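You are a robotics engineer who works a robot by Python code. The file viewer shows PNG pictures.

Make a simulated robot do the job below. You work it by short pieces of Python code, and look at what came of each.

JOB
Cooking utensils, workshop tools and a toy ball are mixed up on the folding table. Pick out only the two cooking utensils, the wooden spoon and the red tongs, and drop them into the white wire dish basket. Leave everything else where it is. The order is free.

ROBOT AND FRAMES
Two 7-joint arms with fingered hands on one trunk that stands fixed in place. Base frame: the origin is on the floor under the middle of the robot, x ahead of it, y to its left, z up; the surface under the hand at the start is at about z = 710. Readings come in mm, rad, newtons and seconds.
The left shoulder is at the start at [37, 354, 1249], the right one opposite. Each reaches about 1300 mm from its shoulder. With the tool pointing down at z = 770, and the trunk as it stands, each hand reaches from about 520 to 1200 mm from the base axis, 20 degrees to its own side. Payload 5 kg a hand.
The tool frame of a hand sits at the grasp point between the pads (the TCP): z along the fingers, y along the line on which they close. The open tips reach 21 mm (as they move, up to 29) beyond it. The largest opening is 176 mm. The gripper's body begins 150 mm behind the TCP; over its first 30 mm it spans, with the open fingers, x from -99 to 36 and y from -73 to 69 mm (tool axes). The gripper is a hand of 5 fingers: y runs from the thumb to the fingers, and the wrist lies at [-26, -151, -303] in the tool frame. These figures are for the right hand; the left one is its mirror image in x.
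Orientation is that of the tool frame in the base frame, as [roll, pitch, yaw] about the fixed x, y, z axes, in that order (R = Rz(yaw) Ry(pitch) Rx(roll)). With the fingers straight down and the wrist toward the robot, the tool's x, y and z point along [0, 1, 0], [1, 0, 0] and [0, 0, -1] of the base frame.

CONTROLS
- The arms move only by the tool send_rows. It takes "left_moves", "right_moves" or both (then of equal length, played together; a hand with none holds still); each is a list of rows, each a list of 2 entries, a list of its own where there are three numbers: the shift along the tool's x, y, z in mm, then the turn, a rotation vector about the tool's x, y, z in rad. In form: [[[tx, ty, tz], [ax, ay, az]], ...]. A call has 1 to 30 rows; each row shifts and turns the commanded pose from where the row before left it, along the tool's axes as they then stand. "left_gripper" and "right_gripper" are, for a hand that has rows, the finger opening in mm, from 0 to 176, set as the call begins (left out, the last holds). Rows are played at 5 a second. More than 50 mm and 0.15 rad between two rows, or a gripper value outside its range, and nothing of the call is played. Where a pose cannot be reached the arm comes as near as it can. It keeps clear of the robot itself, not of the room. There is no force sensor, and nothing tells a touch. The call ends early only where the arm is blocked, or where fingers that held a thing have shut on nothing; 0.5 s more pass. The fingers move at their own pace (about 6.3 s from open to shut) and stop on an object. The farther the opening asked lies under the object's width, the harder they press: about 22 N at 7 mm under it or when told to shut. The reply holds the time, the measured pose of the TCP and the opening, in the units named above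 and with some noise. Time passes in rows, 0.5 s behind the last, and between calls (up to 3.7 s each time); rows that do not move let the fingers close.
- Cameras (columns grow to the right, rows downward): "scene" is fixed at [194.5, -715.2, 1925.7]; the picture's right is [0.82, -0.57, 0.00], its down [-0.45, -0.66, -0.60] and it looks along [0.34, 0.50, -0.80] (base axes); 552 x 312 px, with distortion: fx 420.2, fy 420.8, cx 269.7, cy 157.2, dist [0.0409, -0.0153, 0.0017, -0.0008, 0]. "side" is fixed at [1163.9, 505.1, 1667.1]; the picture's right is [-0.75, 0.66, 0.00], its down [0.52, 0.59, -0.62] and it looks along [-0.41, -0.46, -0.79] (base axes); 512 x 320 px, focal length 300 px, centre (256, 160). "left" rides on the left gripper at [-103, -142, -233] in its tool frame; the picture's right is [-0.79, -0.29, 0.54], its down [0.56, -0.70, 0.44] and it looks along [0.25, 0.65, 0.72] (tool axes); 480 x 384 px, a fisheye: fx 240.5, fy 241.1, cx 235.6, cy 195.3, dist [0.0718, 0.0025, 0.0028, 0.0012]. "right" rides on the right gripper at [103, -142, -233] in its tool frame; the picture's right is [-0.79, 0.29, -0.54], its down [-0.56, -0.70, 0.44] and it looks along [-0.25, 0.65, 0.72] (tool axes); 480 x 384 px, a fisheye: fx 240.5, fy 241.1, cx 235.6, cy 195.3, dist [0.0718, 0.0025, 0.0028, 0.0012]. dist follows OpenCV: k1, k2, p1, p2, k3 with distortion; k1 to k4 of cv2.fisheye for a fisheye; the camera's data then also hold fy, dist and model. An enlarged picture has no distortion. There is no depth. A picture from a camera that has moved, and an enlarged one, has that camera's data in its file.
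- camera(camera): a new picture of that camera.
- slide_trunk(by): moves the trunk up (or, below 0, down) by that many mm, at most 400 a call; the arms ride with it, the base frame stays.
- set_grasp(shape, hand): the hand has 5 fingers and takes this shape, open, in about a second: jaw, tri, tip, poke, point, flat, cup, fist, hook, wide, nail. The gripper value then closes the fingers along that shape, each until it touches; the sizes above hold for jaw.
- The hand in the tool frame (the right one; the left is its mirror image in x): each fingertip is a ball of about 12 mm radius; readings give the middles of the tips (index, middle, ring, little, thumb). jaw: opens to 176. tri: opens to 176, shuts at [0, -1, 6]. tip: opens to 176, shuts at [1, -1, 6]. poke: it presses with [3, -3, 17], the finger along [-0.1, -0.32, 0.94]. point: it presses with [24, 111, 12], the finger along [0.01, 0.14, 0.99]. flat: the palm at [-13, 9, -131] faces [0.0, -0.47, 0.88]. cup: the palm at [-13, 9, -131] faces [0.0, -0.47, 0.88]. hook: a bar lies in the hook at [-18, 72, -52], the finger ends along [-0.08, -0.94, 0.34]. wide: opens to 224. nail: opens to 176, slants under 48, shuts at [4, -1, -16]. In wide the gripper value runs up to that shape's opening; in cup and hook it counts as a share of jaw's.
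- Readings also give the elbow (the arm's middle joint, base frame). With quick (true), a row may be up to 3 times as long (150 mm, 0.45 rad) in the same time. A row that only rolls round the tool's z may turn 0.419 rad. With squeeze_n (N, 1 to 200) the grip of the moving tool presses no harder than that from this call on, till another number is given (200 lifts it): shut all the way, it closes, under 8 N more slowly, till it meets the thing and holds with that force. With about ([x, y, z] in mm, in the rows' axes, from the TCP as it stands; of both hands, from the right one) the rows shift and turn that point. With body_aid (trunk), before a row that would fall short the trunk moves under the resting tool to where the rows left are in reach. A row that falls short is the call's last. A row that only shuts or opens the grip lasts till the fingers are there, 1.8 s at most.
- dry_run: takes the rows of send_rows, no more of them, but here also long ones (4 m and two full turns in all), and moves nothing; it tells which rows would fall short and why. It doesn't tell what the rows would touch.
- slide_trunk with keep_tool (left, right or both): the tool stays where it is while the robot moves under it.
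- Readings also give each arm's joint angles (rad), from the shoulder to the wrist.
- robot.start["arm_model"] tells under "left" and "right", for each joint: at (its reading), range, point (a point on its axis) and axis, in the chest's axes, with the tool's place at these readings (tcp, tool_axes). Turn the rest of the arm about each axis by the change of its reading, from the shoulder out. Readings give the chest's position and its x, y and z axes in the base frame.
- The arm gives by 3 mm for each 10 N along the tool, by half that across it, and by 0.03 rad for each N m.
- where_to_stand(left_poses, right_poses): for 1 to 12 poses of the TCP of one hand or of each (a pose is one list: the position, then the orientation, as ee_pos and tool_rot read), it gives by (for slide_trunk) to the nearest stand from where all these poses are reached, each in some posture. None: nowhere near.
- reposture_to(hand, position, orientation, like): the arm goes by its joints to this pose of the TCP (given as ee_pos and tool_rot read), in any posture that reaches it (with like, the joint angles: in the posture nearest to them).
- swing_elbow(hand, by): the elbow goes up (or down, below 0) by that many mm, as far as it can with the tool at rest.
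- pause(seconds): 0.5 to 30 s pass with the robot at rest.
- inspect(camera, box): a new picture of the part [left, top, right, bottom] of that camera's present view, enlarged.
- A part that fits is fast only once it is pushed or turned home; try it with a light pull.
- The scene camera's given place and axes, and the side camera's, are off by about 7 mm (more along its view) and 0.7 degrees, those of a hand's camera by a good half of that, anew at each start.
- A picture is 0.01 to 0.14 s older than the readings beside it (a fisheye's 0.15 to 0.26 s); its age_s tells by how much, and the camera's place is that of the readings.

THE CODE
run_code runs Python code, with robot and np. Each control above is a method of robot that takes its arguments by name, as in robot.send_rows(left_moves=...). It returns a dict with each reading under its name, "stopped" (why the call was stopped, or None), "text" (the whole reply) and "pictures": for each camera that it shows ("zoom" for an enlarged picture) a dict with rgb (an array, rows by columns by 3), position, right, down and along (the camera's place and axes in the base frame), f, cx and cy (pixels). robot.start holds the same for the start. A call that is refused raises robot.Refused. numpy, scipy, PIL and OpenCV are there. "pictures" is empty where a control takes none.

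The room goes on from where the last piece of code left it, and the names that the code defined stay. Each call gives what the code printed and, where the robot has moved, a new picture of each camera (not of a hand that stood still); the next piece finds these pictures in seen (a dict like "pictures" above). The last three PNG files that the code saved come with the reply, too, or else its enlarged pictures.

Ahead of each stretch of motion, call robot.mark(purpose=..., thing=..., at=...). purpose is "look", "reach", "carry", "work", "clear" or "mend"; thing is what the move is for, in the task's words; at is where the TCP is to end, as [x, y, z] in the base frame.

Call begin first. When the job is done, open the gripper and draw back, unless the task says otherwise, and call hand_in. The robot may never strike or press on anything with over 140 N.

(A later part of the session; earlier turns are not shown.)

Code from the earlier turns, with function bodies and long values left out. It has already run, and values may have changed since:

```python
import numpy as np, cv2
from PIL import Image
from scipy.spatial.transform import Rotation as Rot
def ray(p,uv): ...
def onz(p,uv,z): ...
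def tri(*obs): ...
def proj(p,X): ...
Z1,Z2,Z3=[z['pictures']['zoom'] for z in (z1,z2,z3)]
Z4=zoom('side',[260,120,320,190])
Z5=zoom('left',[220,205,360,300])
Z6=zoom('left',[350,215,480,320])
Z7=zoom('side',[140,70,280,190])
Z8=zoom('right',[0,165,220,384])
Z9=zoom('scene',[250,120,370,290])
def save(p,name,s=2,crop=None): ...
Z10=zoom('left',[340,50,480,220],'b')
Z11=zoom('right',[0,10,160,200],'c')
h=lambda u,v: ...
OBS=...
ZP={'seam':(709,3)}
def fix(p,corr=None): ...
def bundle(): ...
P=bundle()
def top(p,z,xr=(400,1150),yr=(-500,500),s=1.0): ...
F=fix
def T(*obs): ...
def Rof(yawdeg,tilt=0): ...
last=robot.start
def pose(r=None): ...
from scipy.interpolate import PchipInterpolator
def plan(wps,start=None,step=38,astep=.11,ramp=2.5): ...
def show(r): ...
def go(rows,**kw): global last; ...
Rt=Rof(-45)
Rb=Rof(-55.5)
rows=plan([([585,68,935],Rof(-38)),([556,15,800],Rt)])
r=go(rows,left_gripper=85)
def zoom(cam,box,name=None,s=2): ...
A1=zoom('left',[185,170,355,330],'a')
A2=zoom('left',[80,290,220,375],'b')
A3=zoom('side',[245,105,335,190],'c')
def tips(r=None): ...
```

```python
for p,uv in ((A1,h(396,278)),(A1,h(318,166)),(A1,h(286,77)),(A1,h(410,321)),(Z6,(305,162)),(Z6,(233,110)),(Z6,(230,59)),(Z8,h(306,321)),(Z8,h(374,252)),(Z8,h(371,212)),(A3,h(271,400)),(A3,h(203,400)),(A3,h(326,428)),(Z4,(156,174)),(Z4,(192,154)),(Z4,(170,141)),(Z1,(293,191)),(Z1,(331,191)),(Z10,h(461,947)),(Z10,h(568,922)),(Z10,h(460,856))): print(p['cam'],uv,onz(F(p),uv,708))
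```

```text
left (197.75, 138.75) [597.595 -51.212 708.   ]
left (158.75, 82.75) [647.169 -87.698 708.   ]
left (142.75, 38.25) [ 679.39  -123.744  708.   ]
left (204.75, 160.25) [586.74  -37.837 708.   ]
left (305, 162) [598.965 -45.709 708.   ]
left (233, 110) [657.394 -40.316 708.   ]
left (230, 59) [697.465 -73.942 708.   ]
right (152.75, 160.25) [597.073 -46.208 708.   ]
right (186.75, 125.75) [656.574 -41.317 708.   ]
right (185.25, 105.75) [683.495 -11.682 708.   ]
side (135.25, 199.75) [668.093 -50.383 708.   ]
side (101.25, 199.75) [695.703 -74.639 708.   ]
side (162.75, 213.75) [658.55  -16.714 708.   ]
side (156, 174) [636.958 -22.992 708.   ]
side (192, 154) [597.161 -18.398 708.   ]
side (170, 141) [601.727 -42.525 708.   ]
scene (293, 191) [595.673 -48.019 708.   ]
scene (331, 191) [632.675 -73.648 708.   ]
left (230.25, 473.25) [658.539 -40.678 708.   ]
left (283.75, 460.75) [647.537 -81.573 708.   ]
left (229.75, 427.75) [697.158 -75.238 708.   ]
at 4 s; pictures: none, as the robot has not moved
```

```python
OBS['sp1']=[(A1,h(396,278)),(Z6,(305,162)),(Z8,h(306,321)),(Z4,(170,141)),(Z1,(293,191))]
OBS['sp2']=[(Z6,(233,110)),(Z8,h(374,252)),(Z10,h(461,947))]
OBS['sp3']=[(A1,h(318,166)),(Z10,h(568,922))]
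OBS['sp4']=[(Z6,(230,59)),(A3,h(203,400))]
OBS['hinge'].append((A1,h(747,252)))
OBS['tnear'].append((A1,h(41,812)))
OBS['sfar'].append((A1,h(252,488)))
OBS['spoon_end'].append((A2,h(660,358)))
OBS['spoon_neck'].append((A2,h(241,592)))
OBS['seam'].append((A2,h(304,780)))
for n in('sp1','sp2','sp3','sp4'): ZP[n]=(710,8)
ZP['seam']=(709,8)
P=bundle()
print(proj(F(A1),tips())*2);print(proj(F(A3),tips())*2)
```

```text
scene [-0.389 -3.602 11.282] [ 0.482 -0.176 -0.079]
side [ 1.201  1.848 -5.384] [-0.226 -0.153 -0.121]
left [ 1.738 -0.031 -3.728] [ 0.296  0.418 -0.31 ]
right [ 1.131  2.57  -6.05 ] [-0.021 -0.475 -0.186]
spoon_end [696.516 185.21  712.158] [1.3, 0.5, 1.3, 1.4, 0.9]
spoon_tip [906.317 400.258 717.954] [0.7, 2.9, 2.4]
spoon_neck [846.995 336.994 715.044] [0.7, 0.6, 0.7, 1.0, 0.3]
seam [776.486 355.823 706.846] [0.6, 2.2, 0.8, 1.8, 0.8]
tfar [683.94   96.438 722.465] [1.4, 0.8, 1.1, 1.4]
tnear [636.42  143.296 723.968] [2.2, 1.8, 0.2, 1.3, 2.0]
sfar [605.79   30.129 727.151] [2.0, 2.7, 0.8, 1.9, 1.5]
snear [572.523  63.996 728.379] [0.6, 0.9, 1.2, 1.3]
hinge [475.41  -66.836 735.953] [0.8, 0.6, 1.4, 0.5]
foot1 [816.861 -21.597 712.338] [0.4, 1.1, 0.9]
foot2 [ 978.603 -251.567  713.991] [0.9, 0.8, 0.3]
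toast_bl [770.197 115.378 719.464] [3.4, 0.9, 2.6]
sp1 [594.618 -49.274 706.081] [1.1, 1.2, 1.3, 1.3, 0.9]
sp2 [654.098 -43.912 708.612] [0.3, 0.7, 0.9]
sp3 [644.547 -86.538 706.106] [0.4, 0.4]
sp4 [693.293 -76.224 711.919] [0.3, 0.3]
[[258.588 233.652]
 [174.705 288.706]
 [ 81.364 329.181]
 [-38.591 345.011]
 [357.893 633.077]]
[[412.022 254.008]
 [410.678 296.028]
 [406.984 330.715]
 [404.038 342.865]
 [627.426 275.234]]
at 4 s; pictures: none, as the robot has not moved
```

```python
robot.mark(purpose='reach',thing='red tongs',at=[553,11,731])
Z0=[[0,0,0],[0,0,0]]
r=go(plan([([553,11.2,730.5],Rt)],step=22,ramp=2),left_gripper=70)
r=go([Z0,Z0],left_gripper=0,squeeze_n=12)
print(tips())
B1=zoom('left',[170,170,340,330],'a')
B2=zoom('side',[245,105,335,190],'b')
```

```text
stopped None
time_s 5.2
left_ee_pos [553.4, 13.4, 732.0]
left_tool_rot [-3.139, 0.006, 0.778]
left_grip_width 69.2
left_fingertips [[-10.1, 47.1, 6.5], [18.8, 47.3, 7.6], [47.7, 48.1, 0.4], [73.6, 52.3, -20.9], [0.1, -49.5, 4.2]]
left_joint angles [0.827, 0.534, -1.199, 2.176, 0.56, -1.318, 0.62]
left_elbow [356.8, 579.7, 933.5]
chest position [34.2, -0.9, 1249.7]
stopped None
time_s 8.3
left_ee_pos [553.6, 13.0, 732.1]
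left_tool_rot [-3.141, 0.006, 0.778]
left_grip_width 8.0
left_fingertips [[-10.0, 6.4, 6.2], [18.6, 5.7, 7.5], [49.4, 8.9, 0.1], [75.1, 8.8, -21.1], [0.7, -34.7, 5.0]]
left_joint angles [0.827, 0.534, -1.199, 2.176, 0.56, -1.316, 0.618]
left_elbow [351.1, 578.0, 938.0]
chest position [34.4, -1.0, 1249.7]
[[550.94    1.399 725.956]
 [570.814  21.966 724.485]
 [595.034  41.331 731.698]
 [613.369  59.52  752.744]
 [529.721  38.19  727.116]]
at 8 s; pictures: scene, left, side, a.png, b.png
```

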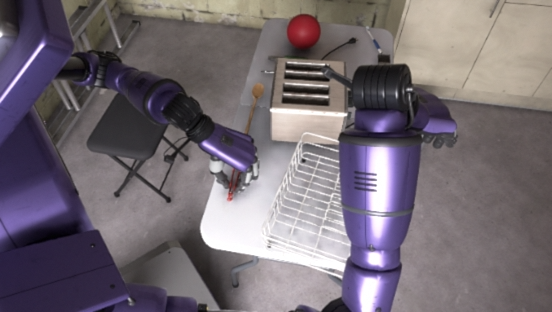

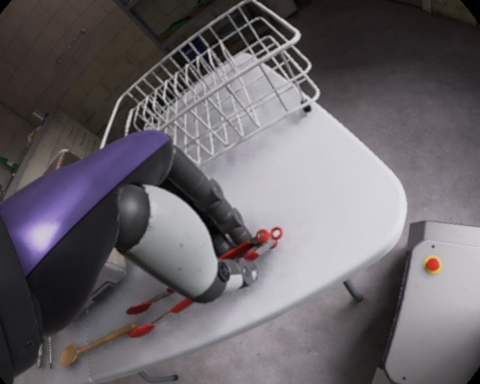

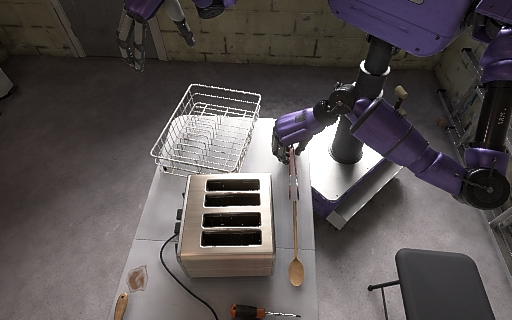

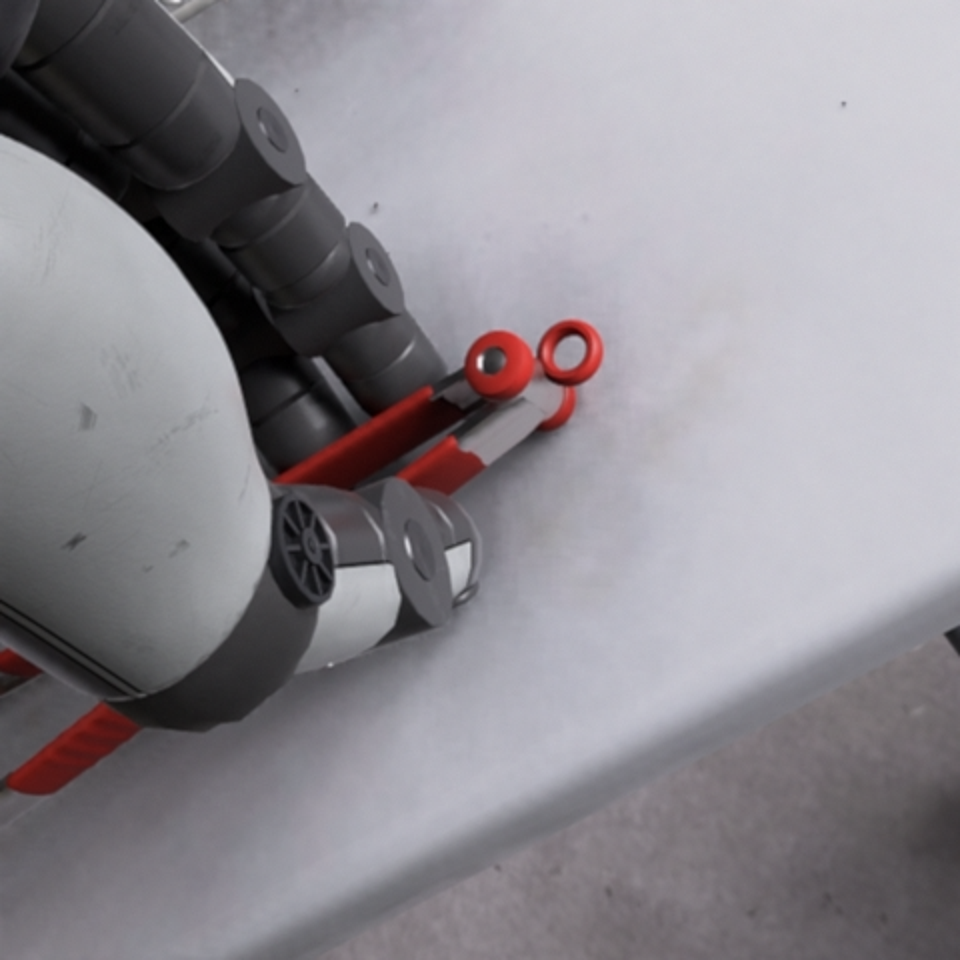

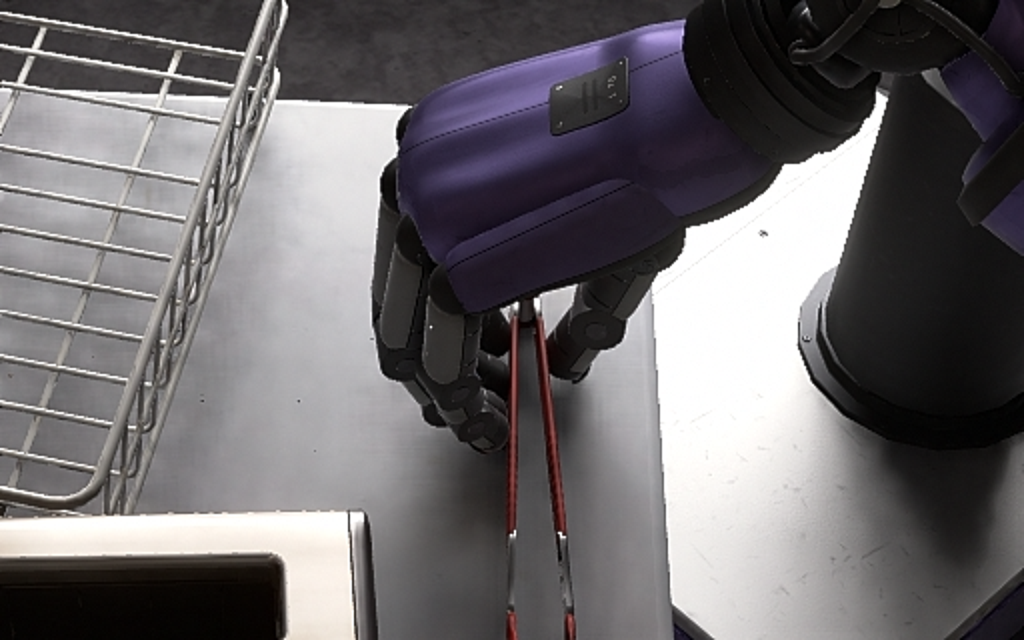

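```python
B3=zoom('left',[100,200,300,370],'a')
B4=zoom('side',[255,125,335,215],'b')
B5=zoom('scene',[195,120,285,210],'c')
r=robot.camera(camera='left');show(r)
```

```text
stopped None
time_s None
left_ee_pos None
left_tool_rot None
left_grip_width None
left_fingertips None
left_joint angles None
left_elbow None
chest position None
at 8 s; pictures: a.png, b.png, c.png
```

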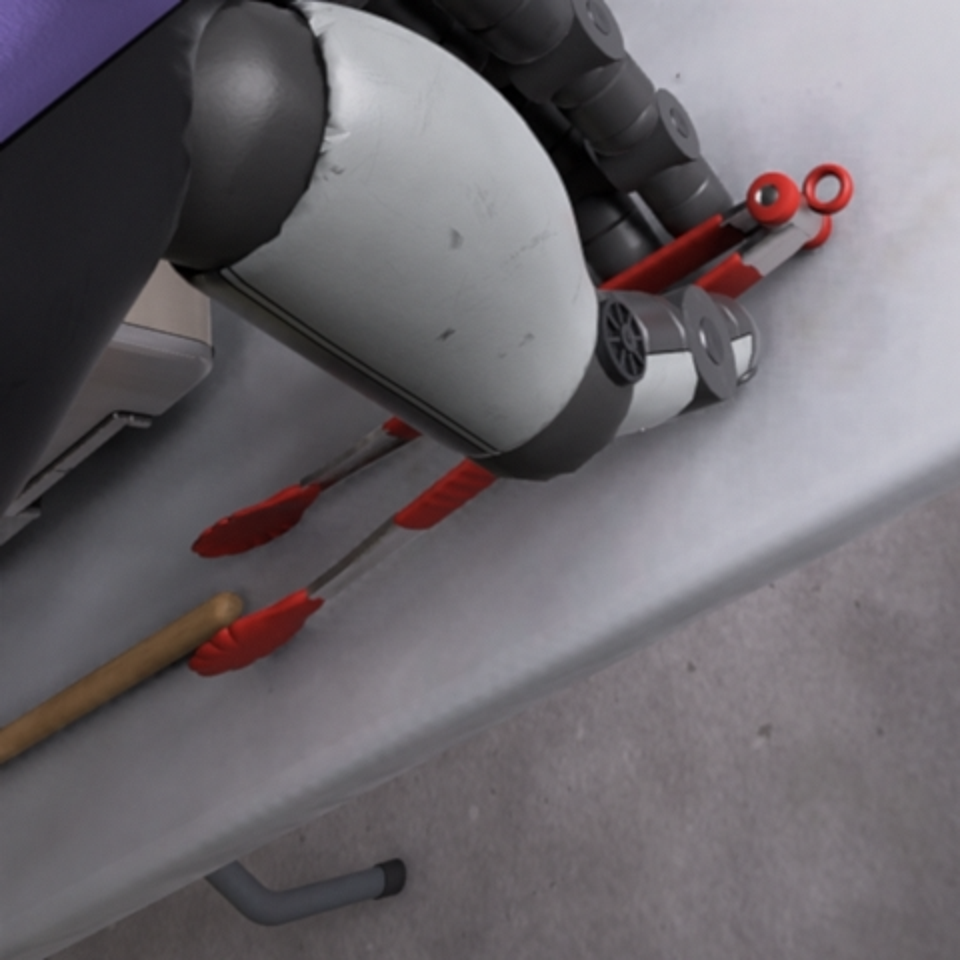

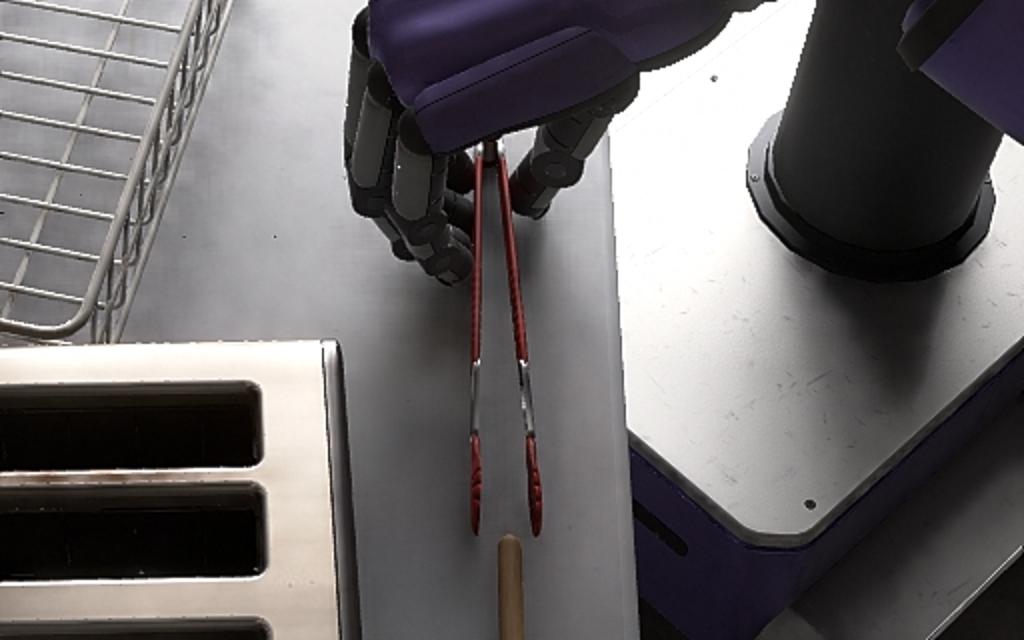

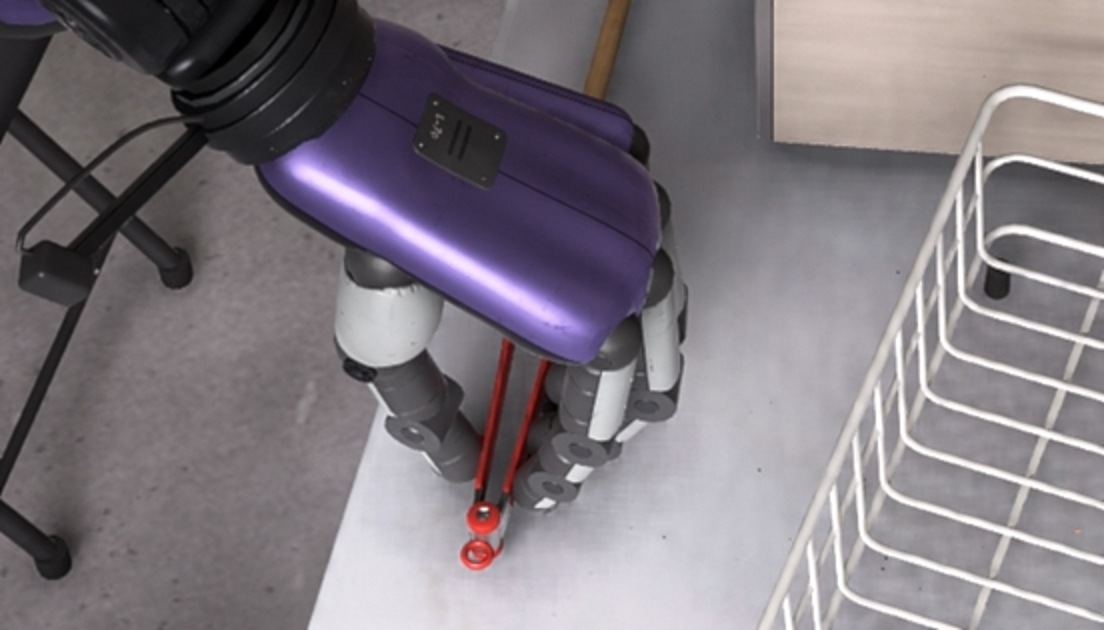

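```python
p,R=pose()
for n,o in dict(hinge=((B1,h(491,360)),(B5,h(484,513))),ring=((B1,h(570,351)),(B5,h(477,554))),tfar=((B3,h(194,548)),(B4,h(476,535))),tnear=((B3,h(191,666)),(B4,h(537,535))),snear=((B3,h(396,520)),(B4,h(523,361))),sfar=((B3,h(386,427)),(B4,h(477,360))),spoon=((B3,h(234,602)),(B4,h(509,537)))).items():
    x,e=T(*o);print(n,x,e,'tool',R.T@(x-p))
```

```text
hinge [519.973  -7.088 738.5  ] [0.1, 0.1] tool [-38.089  -9.296  -6.166]
ring [509.218 -16.587 724.514] [0.3, 0.3] tool [-52.333 -10.07    7.907]
tfar [714.455 174.709 725.428] [1.9, 1.9] tool [228.112  -2.288   5.305]
tnear [689.092 198.76  724.846] [2.3, 2.3] tool [226.929 -37.221   5.915]
snear [619.683 121.274 729.101] [2.7, 2.7] tool [123.081 -30.744   2.279]
sfar [639.341 101.925 729.978] [0.5, 0.5] tool [123.497  -3.164   1.383]
spoon [695.952 183.673 712.817] [0.4, 0.4] tool [221.3   -21.652  17.969]
at 8 s; pictures: none, as the robot has not moved
```

```python
robot.mark(purpose='carry',thing='red tongs',at=[640,-215,760])
p,R=pose()
r=go(plan([(p+[0,0,40],R)],step=10,ramp=1.5))
C1=zoom('left',[100,200,300,370],'a')
C2=zoom('side',[255,120,335,210],'b')
C3=zoom('right',[0,165,120,384],'c')
```

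```text
stopped None
time_s 9.7
left_ee_pos [552.9, 11.5, 773.0]
left_tool_rot [3.141, 0.008, 0.782]
left_grip_width 7.9
left_fingertips [[-9.5, 5.7, 5.6], [19.9, 4.9, 7.8], [49.4, 8.9, 0.1], [75.1, 8.8, -21.1], [0.0, -34.8, 4.9]]
left_joint angles [0.867, 0.518, -1.168, 2.213, 0.613, -1.382, 0.634]
left_elbow [368.3, 573.8, 948.6]
chest position [34.5, -0.9, 1249.6]
at 10 s; pictures: scene, left, side, a.png, b.png, c.png
```

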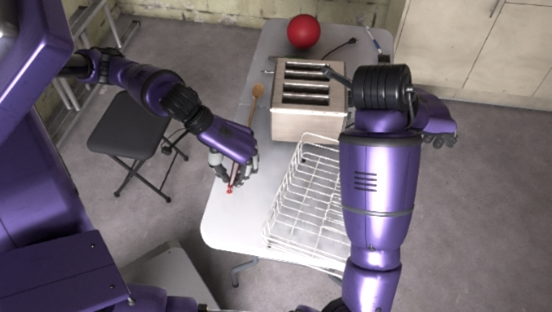

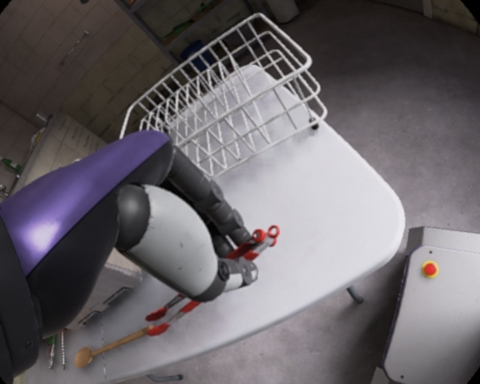

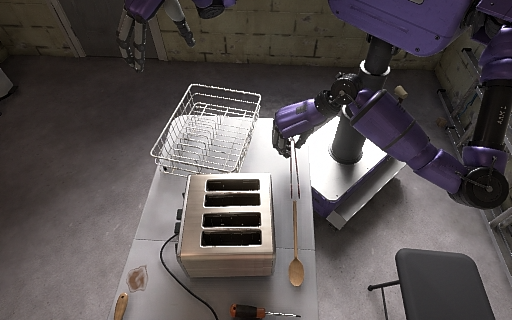

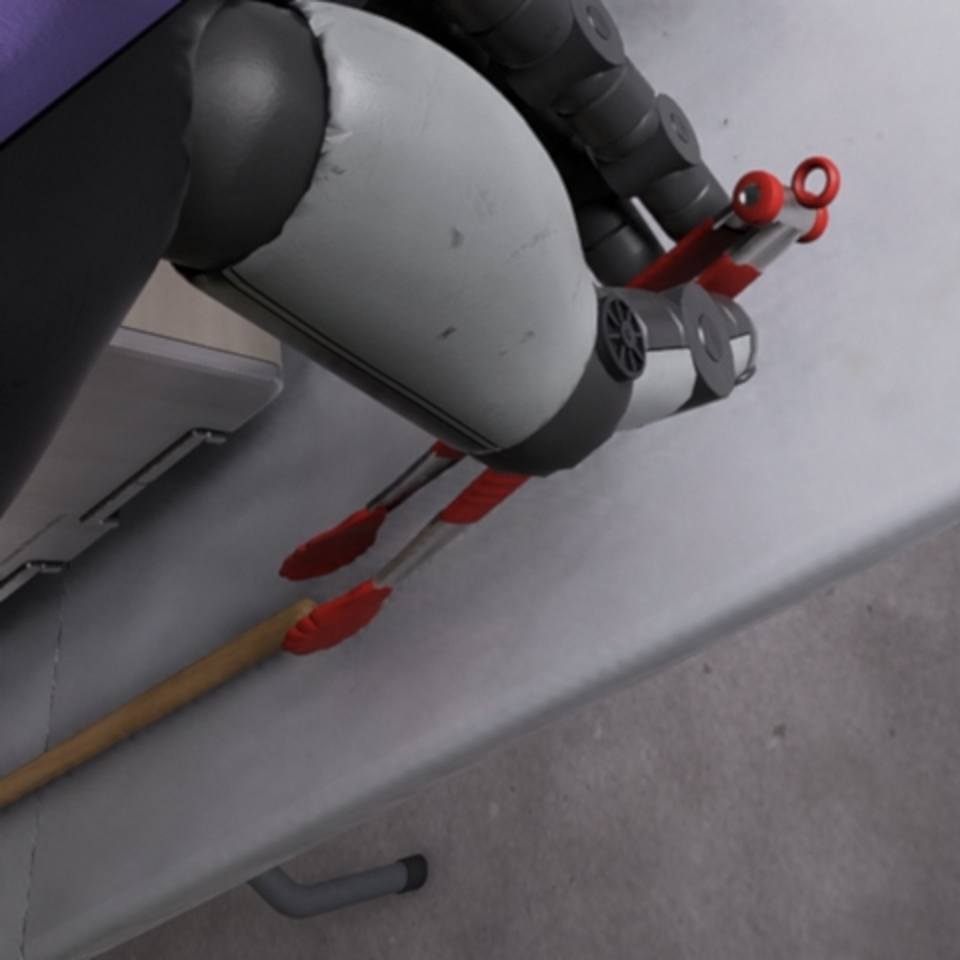

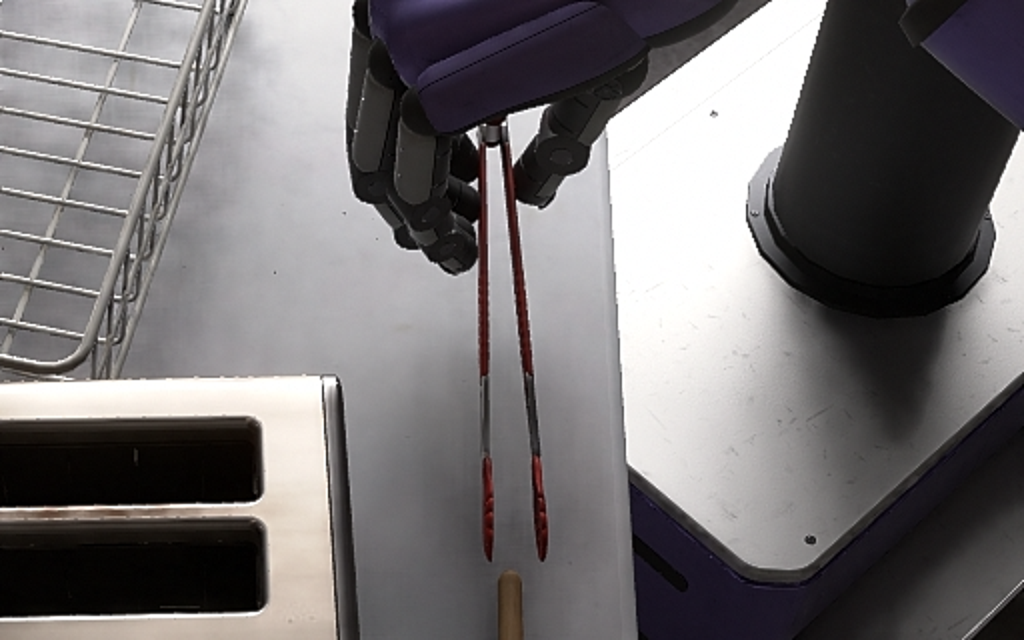

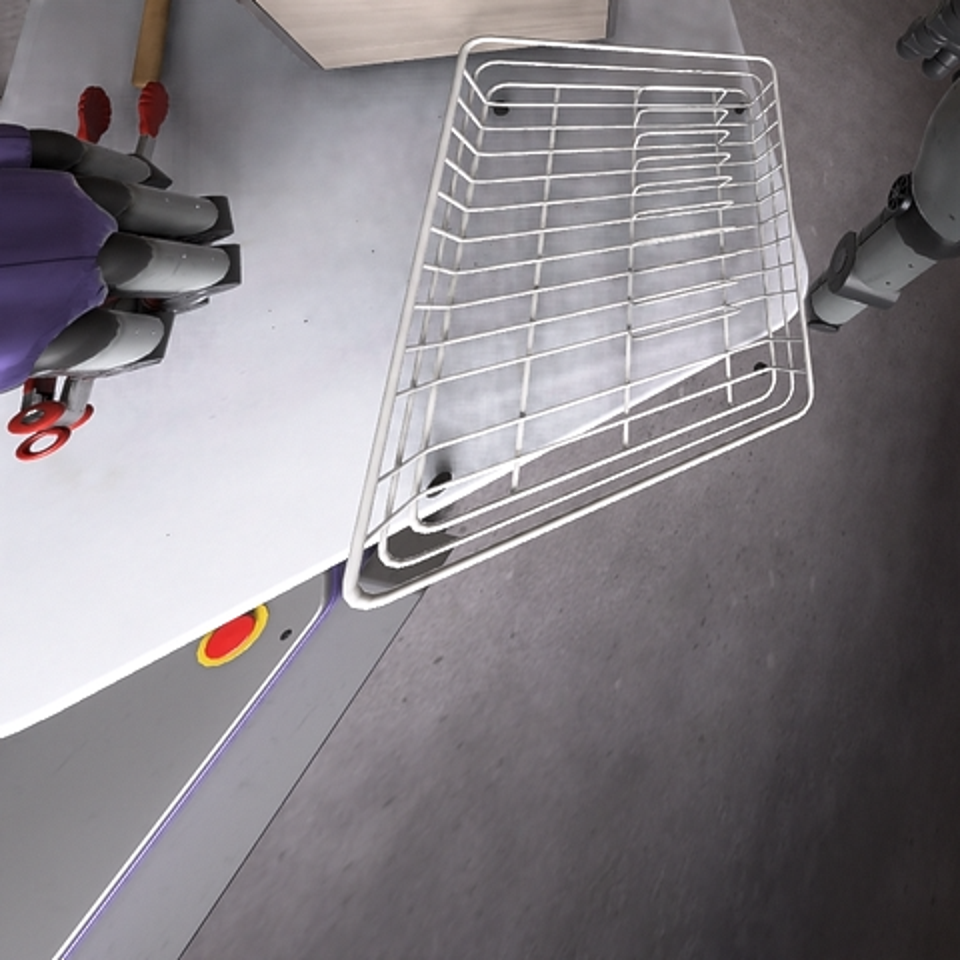

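```python
p,R=pose()
for n,o in dict(hinge=((C1,h(748,197)),(C3,h(33,416))),ring=((C1,h(815,182)),(C3,h(43,443))),tfar=((C1,h(281,572)),(C2,h(489,561)),(C3,h(156,82))),tnear=((C1,h(285,648)),(C2,h(542,560)),(C3,h(95,87))),snear=((C1,h(441,517)),(C2,h(528,376))),sfar=((C1,h(434,449)),(C2,h(484,376)))).items():
    x,e=T(*o);print(n,x,e,'tool',R.T@(x-p))
```

```text
hinge [523.518  -6.224 782.032] [0.3, 0.3] tool [-33.408  -8.125  -8.77 ]
ring [511.266 -17.73  770.001] [0.1, 0.1] tool [-50.112  -8.603   3.395]
tfar [704.789 176.12  727.366] [2.0, 1.5, 2.3] tool [224.132  -9.788  43.836]
tnear [684.423 194.053 727.824] [1.6, 1.1, 1.9] tool [222.316 -36.864  43.377]
snear [619.752 119.828 747.993] [0.8, 0.8] tool [123.967 -29.763  23.999]
sfar [636.727 103.532 746.729] [0.4, 0.4] tool [124.537  -6.239  25.271]
at 10 s; pictures: none, as the robot has not moved
```

```python
D1=zoom('left',[100,200,300,370],'a')
D2=zoom('left',[215,205,295,285],'b')
D3=zoom('scene',[205,155,260,205],'c')
print(np.abs(cv2.blur(D1['rgb'],(3,3)).astype(int)-cv2.blur(C1['rgb'],(3,3))).max());print(last['text'])
```

```text
7
time_s: 9.7
left_ee_pos: [552.9, 11.5, 773.0]
left_tool_rot: [3.141, 0.008, 0.782]
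left_grip_width: 7.9
left_shape: jaw
left_fingertips: [[-9.5, 5.7, 5.6], [19.9, 4.9, 7.8], [49.4, 8.9, 0.1], [75.1, 8.8, -21.1], [0.0, -34.8, 4.9]]
left_joint angles: [0.867, 0.518, -1.168, 2.213, 0.613, -1.382, 0.634]
left_elbow: [368.3, 573.8, 948.6]
right_ee_pos: [810.5, -344.7, 1111.2]
right_tool_rot: [-3.14, 0.003, 1.569]
right_grip_width: 176.0
right_shape: jaw
right_fingertips: [[10.8, 100.9, 6.4], [-19.1, 100.6, 6.8], [-48.2, 101.2, -0.3], [-74.6, 99.0, -31.3], [-0.1, -101.0, 3.2]]
right_joint angles: [1.176, 0.578, -0.513, 1.874, 0.756, -1.937, 0.637]
right_elbow: [436.6, -612.8, 1089.5]
left joints allow a turn about the tool's z of: [3.84, -0.873]
trunk travel left (down, up): [-408.0, 393.0]
chest position: [34.5, -0.9, 1249.6]
chest axes: [[0.9968, -0.0001, -0.0803], [0.0001, 1.0, 0.0], [0.0803, 0.0, 0.9968]]
at 10 s; pictures: a.png, b.png, c.png
```

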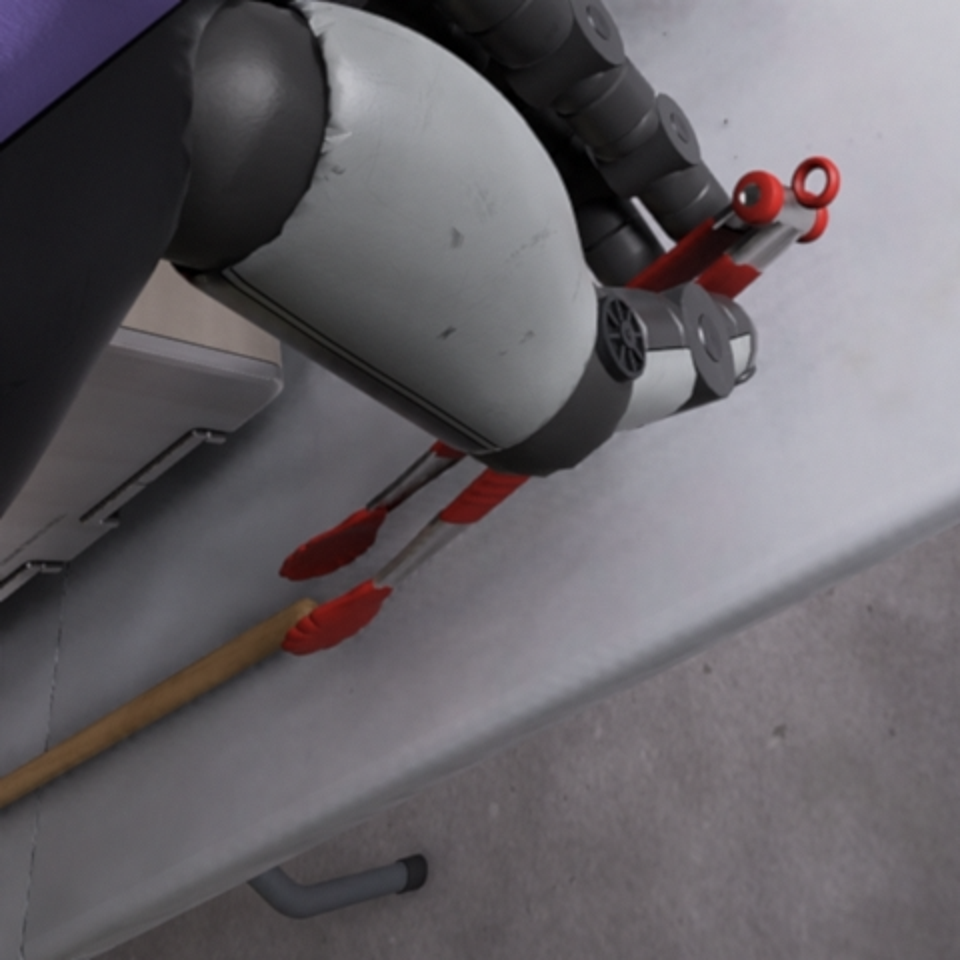

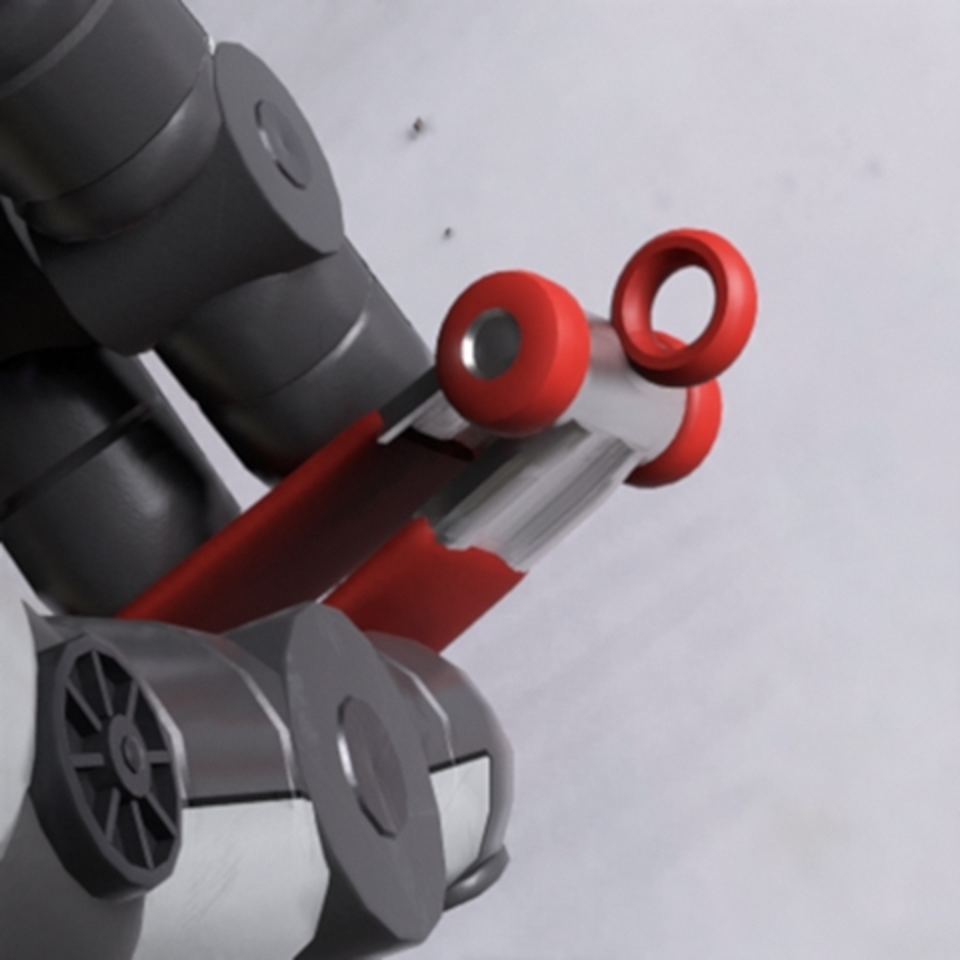

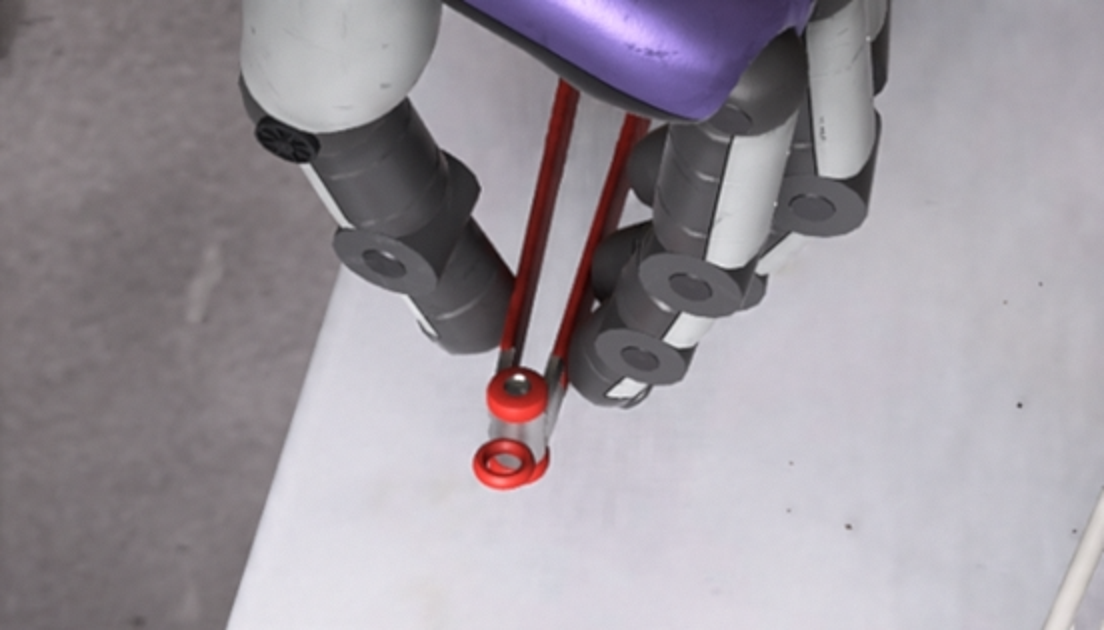

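```python
p,R=pose()
r=go([Z0]+plan([(p+[0,-8,15],R),(p+[10,-50,38],R)],step=13,ramp=1.5),left_gripper=0,squeeze_n=20)
C1=zoom('left',[100,200,300,370],'a')
C2=zoom('side',[245,110,335,205],'b')
C3=zoom('right',[0,165,120,384],'c')
```

```text
stopped None
time_s 11.8
left_ee_pos [562.2, -38.7, 809.2]
left_tool_rot [-3.139, 0.003, 0.785]
left_grip_width 4.6
left_fingertips [[-10.7, 3.5, 7.3], [19.9, 2.8, 6.4], [47.3, 7.4, -0.7], [75.1, 8.8, -21.1], [0.1, -31.8, 4.9]]
left_joint angles [0.934, 0.396, -1.161, 2.162, 0.628, -1.475, 0.665]
left_elbow [406.3, 515.4, 955.1]
chest position [34.5, -0.9, 1249.6]
at 12 s; pictures: scene, left, side, a.png, b.png, c.png
```

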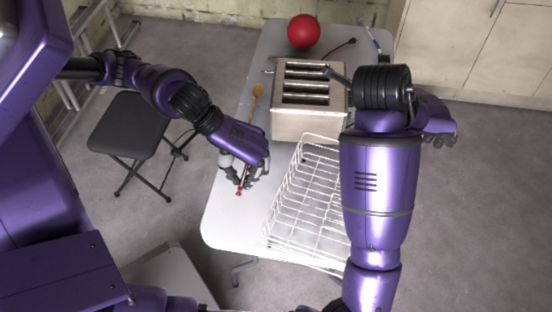

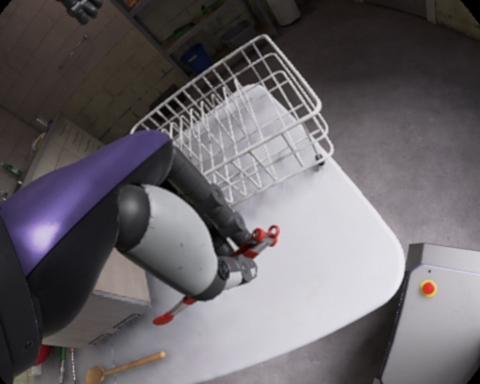

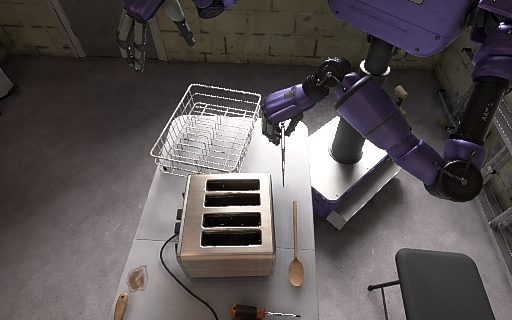

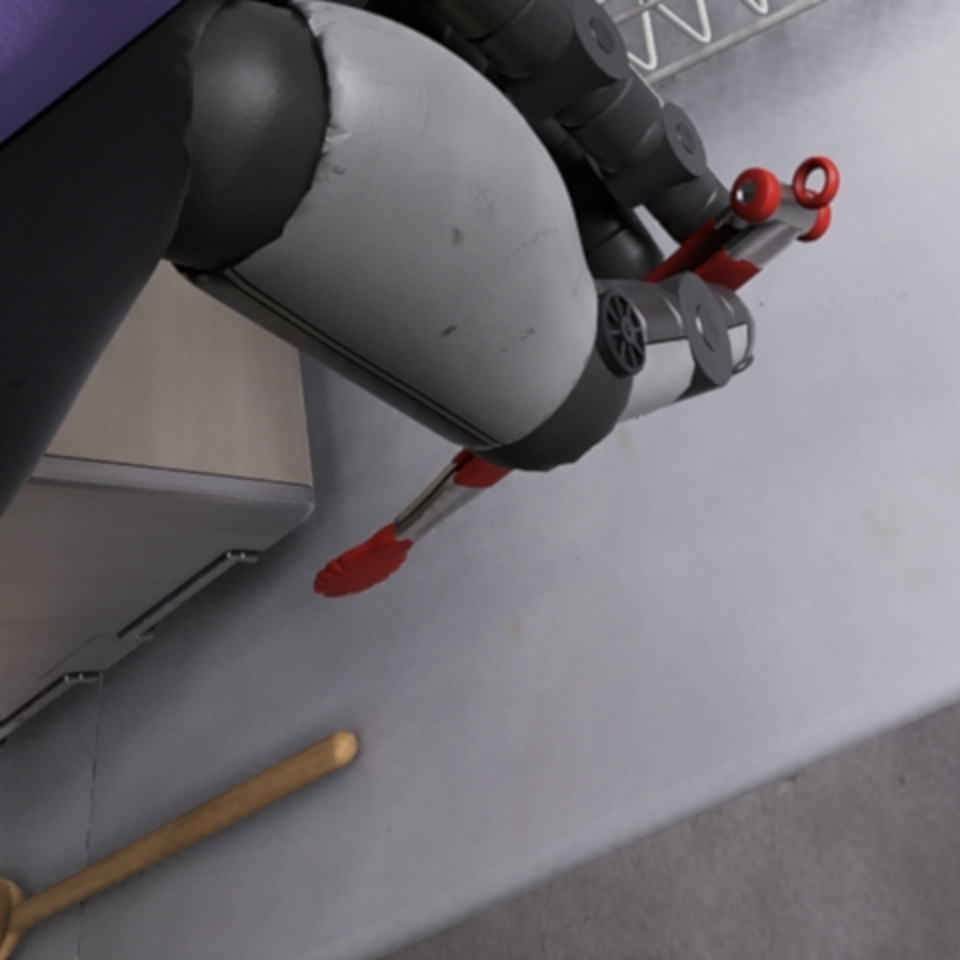

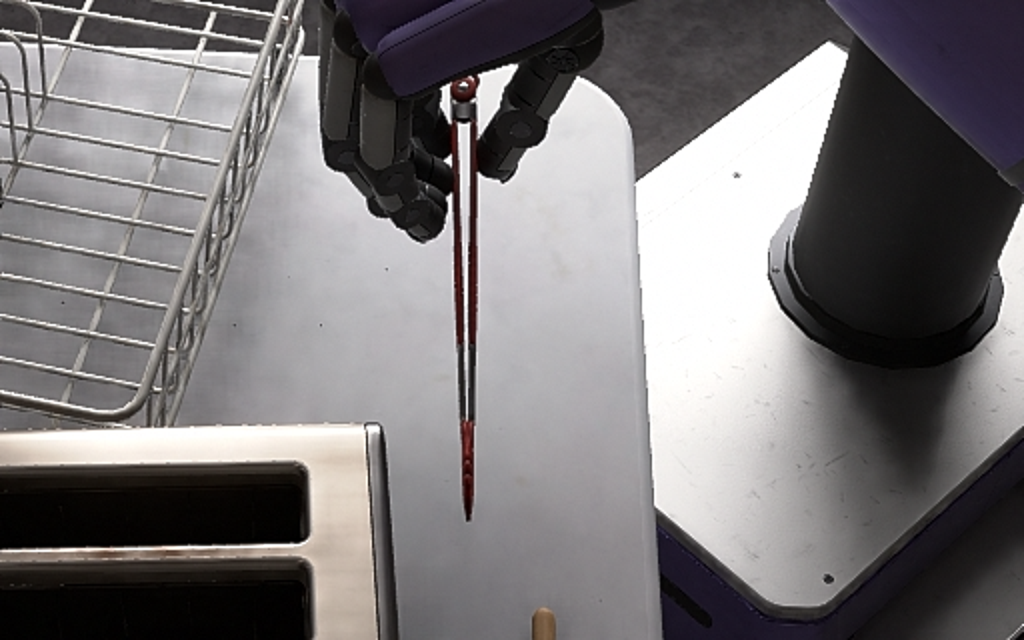

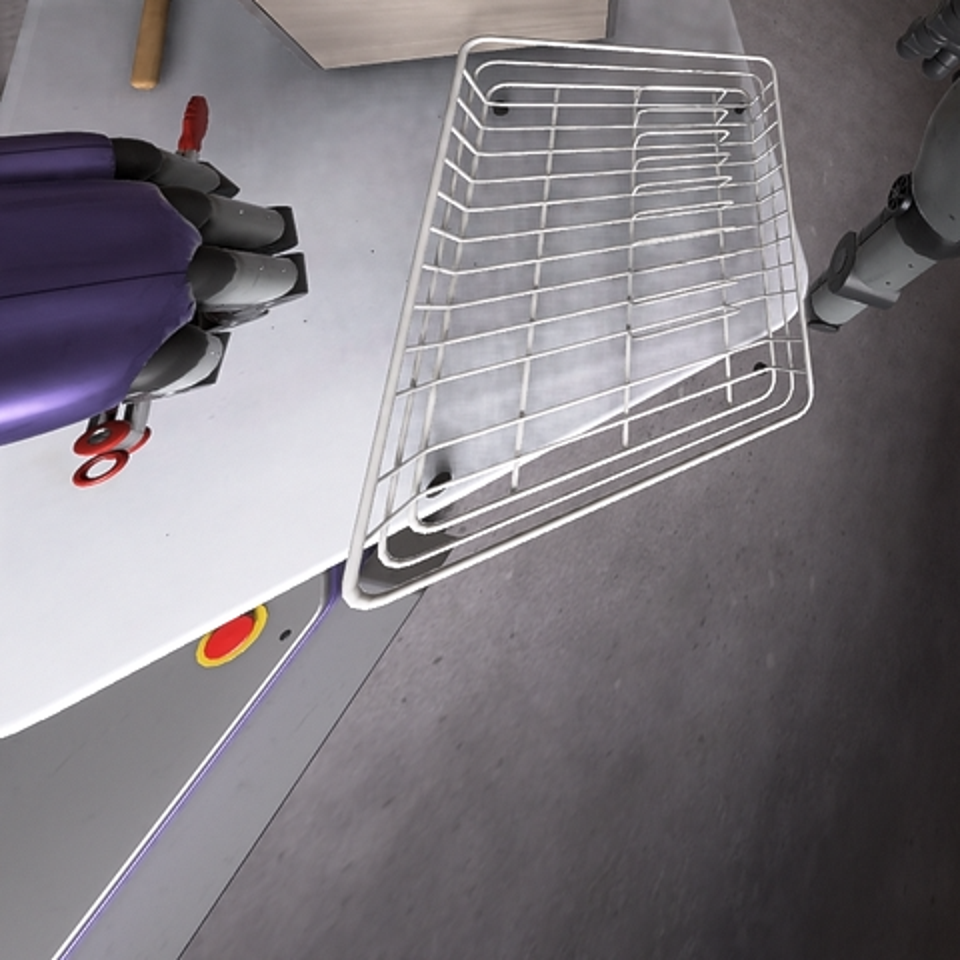

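```python
p,R=pose();TT={}
for n,o in dict(hinge=((C1,h(746,194)),(C3,h(99,436)),(C2,h(464,87))),ring=((C1,h(815,182)),(C3,h(101,468))),tip=((C1,h(314,587)),(C2,h(469,521)),(C3,h(199,96)))).items():
    x,e=T(*o);TT[n]=R.T@(x-p);print(n,x,e,'tool',TT[n])
# basket frame
for n,uv in dict(nearL=(557,89),nearR=(515,491),midL=(641,88),midR=(626,446),footR=(441,480),footL=(501,109)).items(): print(n,onz(F(Z8),h(*uv),724 if 'foot' not in n else 712))
print('rim',[T(*o)[0] for o in (((Z8,h(470,44)),(Z10,h(121,668)),(Z1,(431,10))),((Z8,h(354,603)),(Z7,(390,68)),(Z9,(189,214))))])
print(T((Z10,h(221,573)),(Z8,h(641,88))),T((Z8,h(626,446)),(Z7,(303,103))),T((Z8,h(515,491)),(Z7,(352,110))))
Image.fromarray(top(Z8,726,xr=(450,1050),yr=(-520,80),s=1.6)).save('a.png')
Image.fromarray(top(Z7,726,xr=(450,1050),yr=(-520,80),s=1.6)).save('b.png')
```

```text
hinge [532.91  -54.713 823.26 ] [0.2, 0.2, 0.4] tool [-32.08   -9.412 -13.94 ]
ring [518.93  -65.088 812.321] [0.1, 0.1] tool [-49.269 -11.926  -2.943]
tip [706.368 131.393 754.11 ] [2.7, 2.2, 2.0] tool [222.373 -18.279  54.471]
nearL [865.91 -49.67 724.  ]
nearR [ 539.474 -280.114  724.   ]
midL [ 922.878 -122.861  724.   ]
midR [ 589.294 -349.395  724.   ]
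footR [ 530.798 -221.988  712.   ]
footL [817.59 -20.52 712.  ]
rim [array([829.096,   3.207, 830.306]), array([ 497.875, -231.128,  828.4  ])]
(array([ 922.055, -123.101,  721.88 ]), [1.7, 1.7]) (array([ 589.951, -348.202,  730.449]), [0.1, 0.1]) (array([ 539.879, -278.984,  731.702]), [1.3, 1.3])
at 12 s; pictures: a.png, b.png
```

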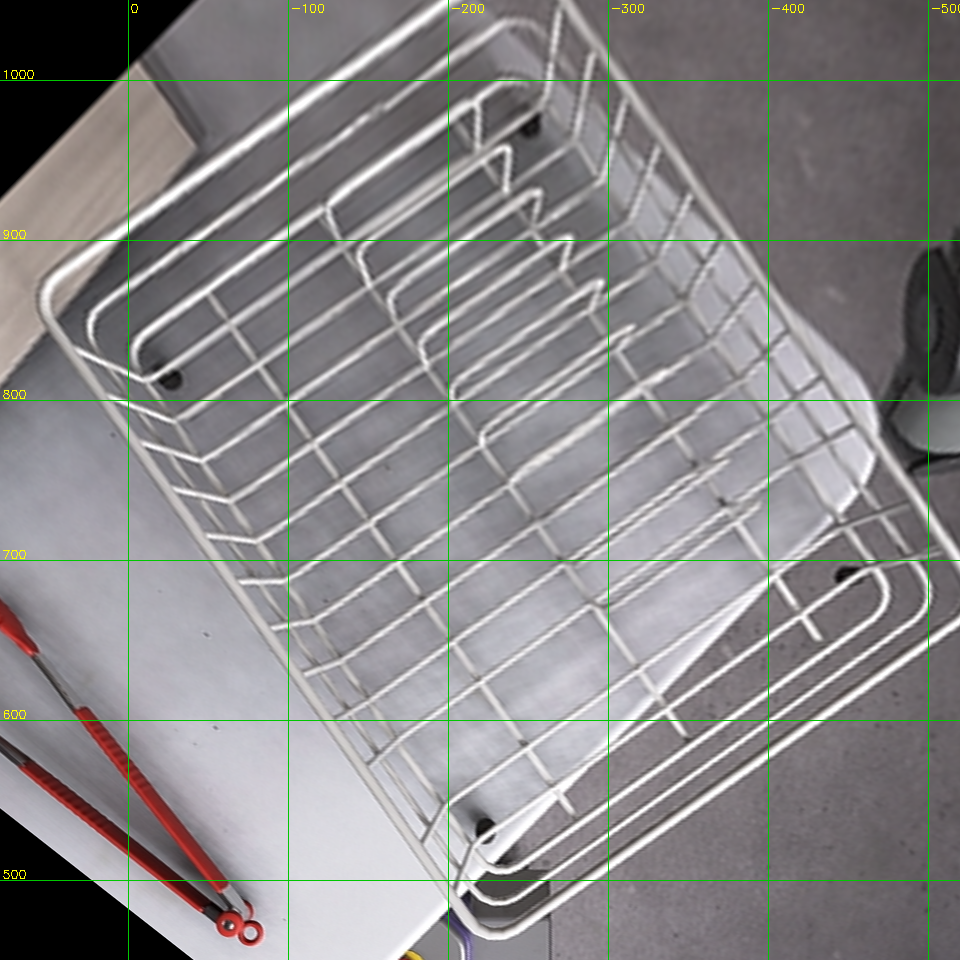

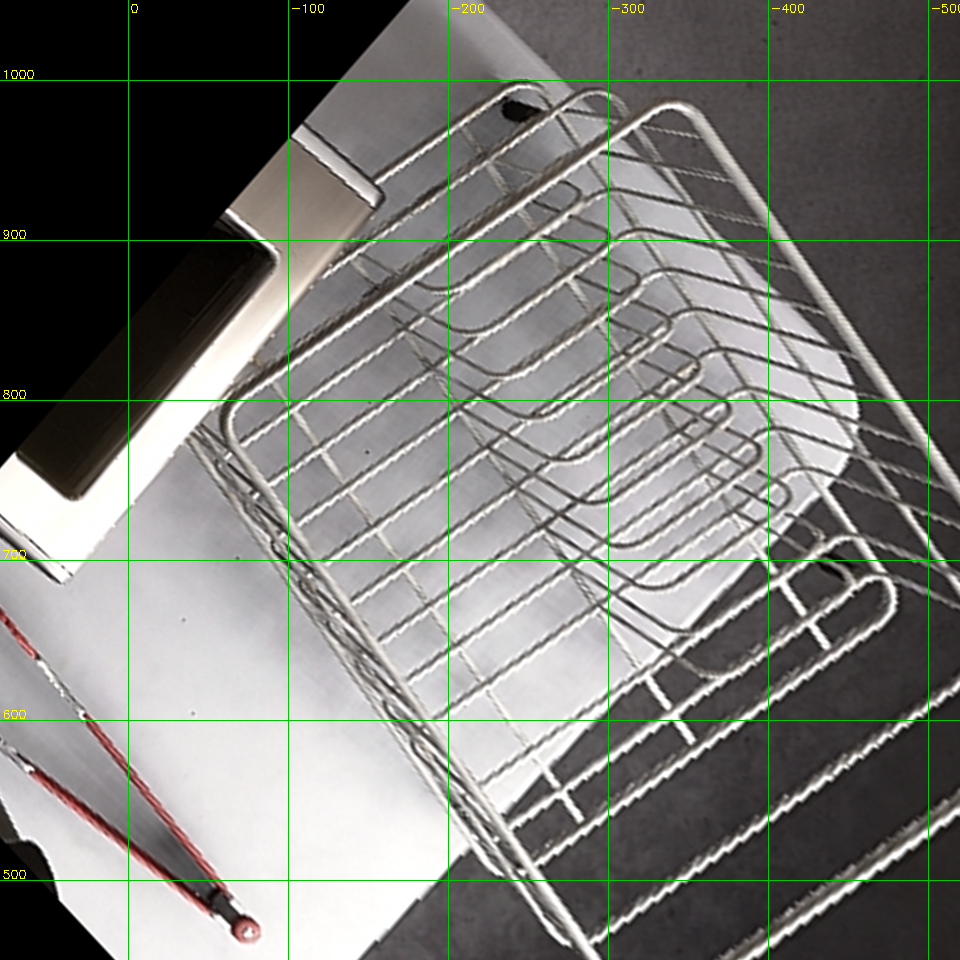

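```python
BC=np.array([756,-236,0.]);a=np.radians(34.5);BU=np.array([np.cos(a),np.sin(a),0]);BV=np.array([np.sin(a),-np.cos(a),0]);BZ=np.array([0,0,1.])
toB=lambda X:(np.array(X)-BC)@np.stack([BU,BV,BZ],1)
frB=lambda u,v,z:BC+u*BU+v*BV+z*BZ
def onu(p,uv,u):
    o,d=ray(F(p),uv);return toB(o+d*((u-(o-BC)@BU)/(d@BU)))
print(toB([[829,3,830],[498,-231,828],[672,-293,726],[812,-10,726],[548,-200,726]]))
E1=zoom('side',[180,80,265,140],'a')
save(Z7,'b')
```

```text
[[ 195.532 -155.619  830.   ]
 [-209.793 -150.253  828.   ]
 [-101.512   -0.603  726.   ]
 [ 174.159 -154.534  726.   ]
 [-151.028 -147.481  726.   ]]
at 12 s; pictures: a.png, b.png
```

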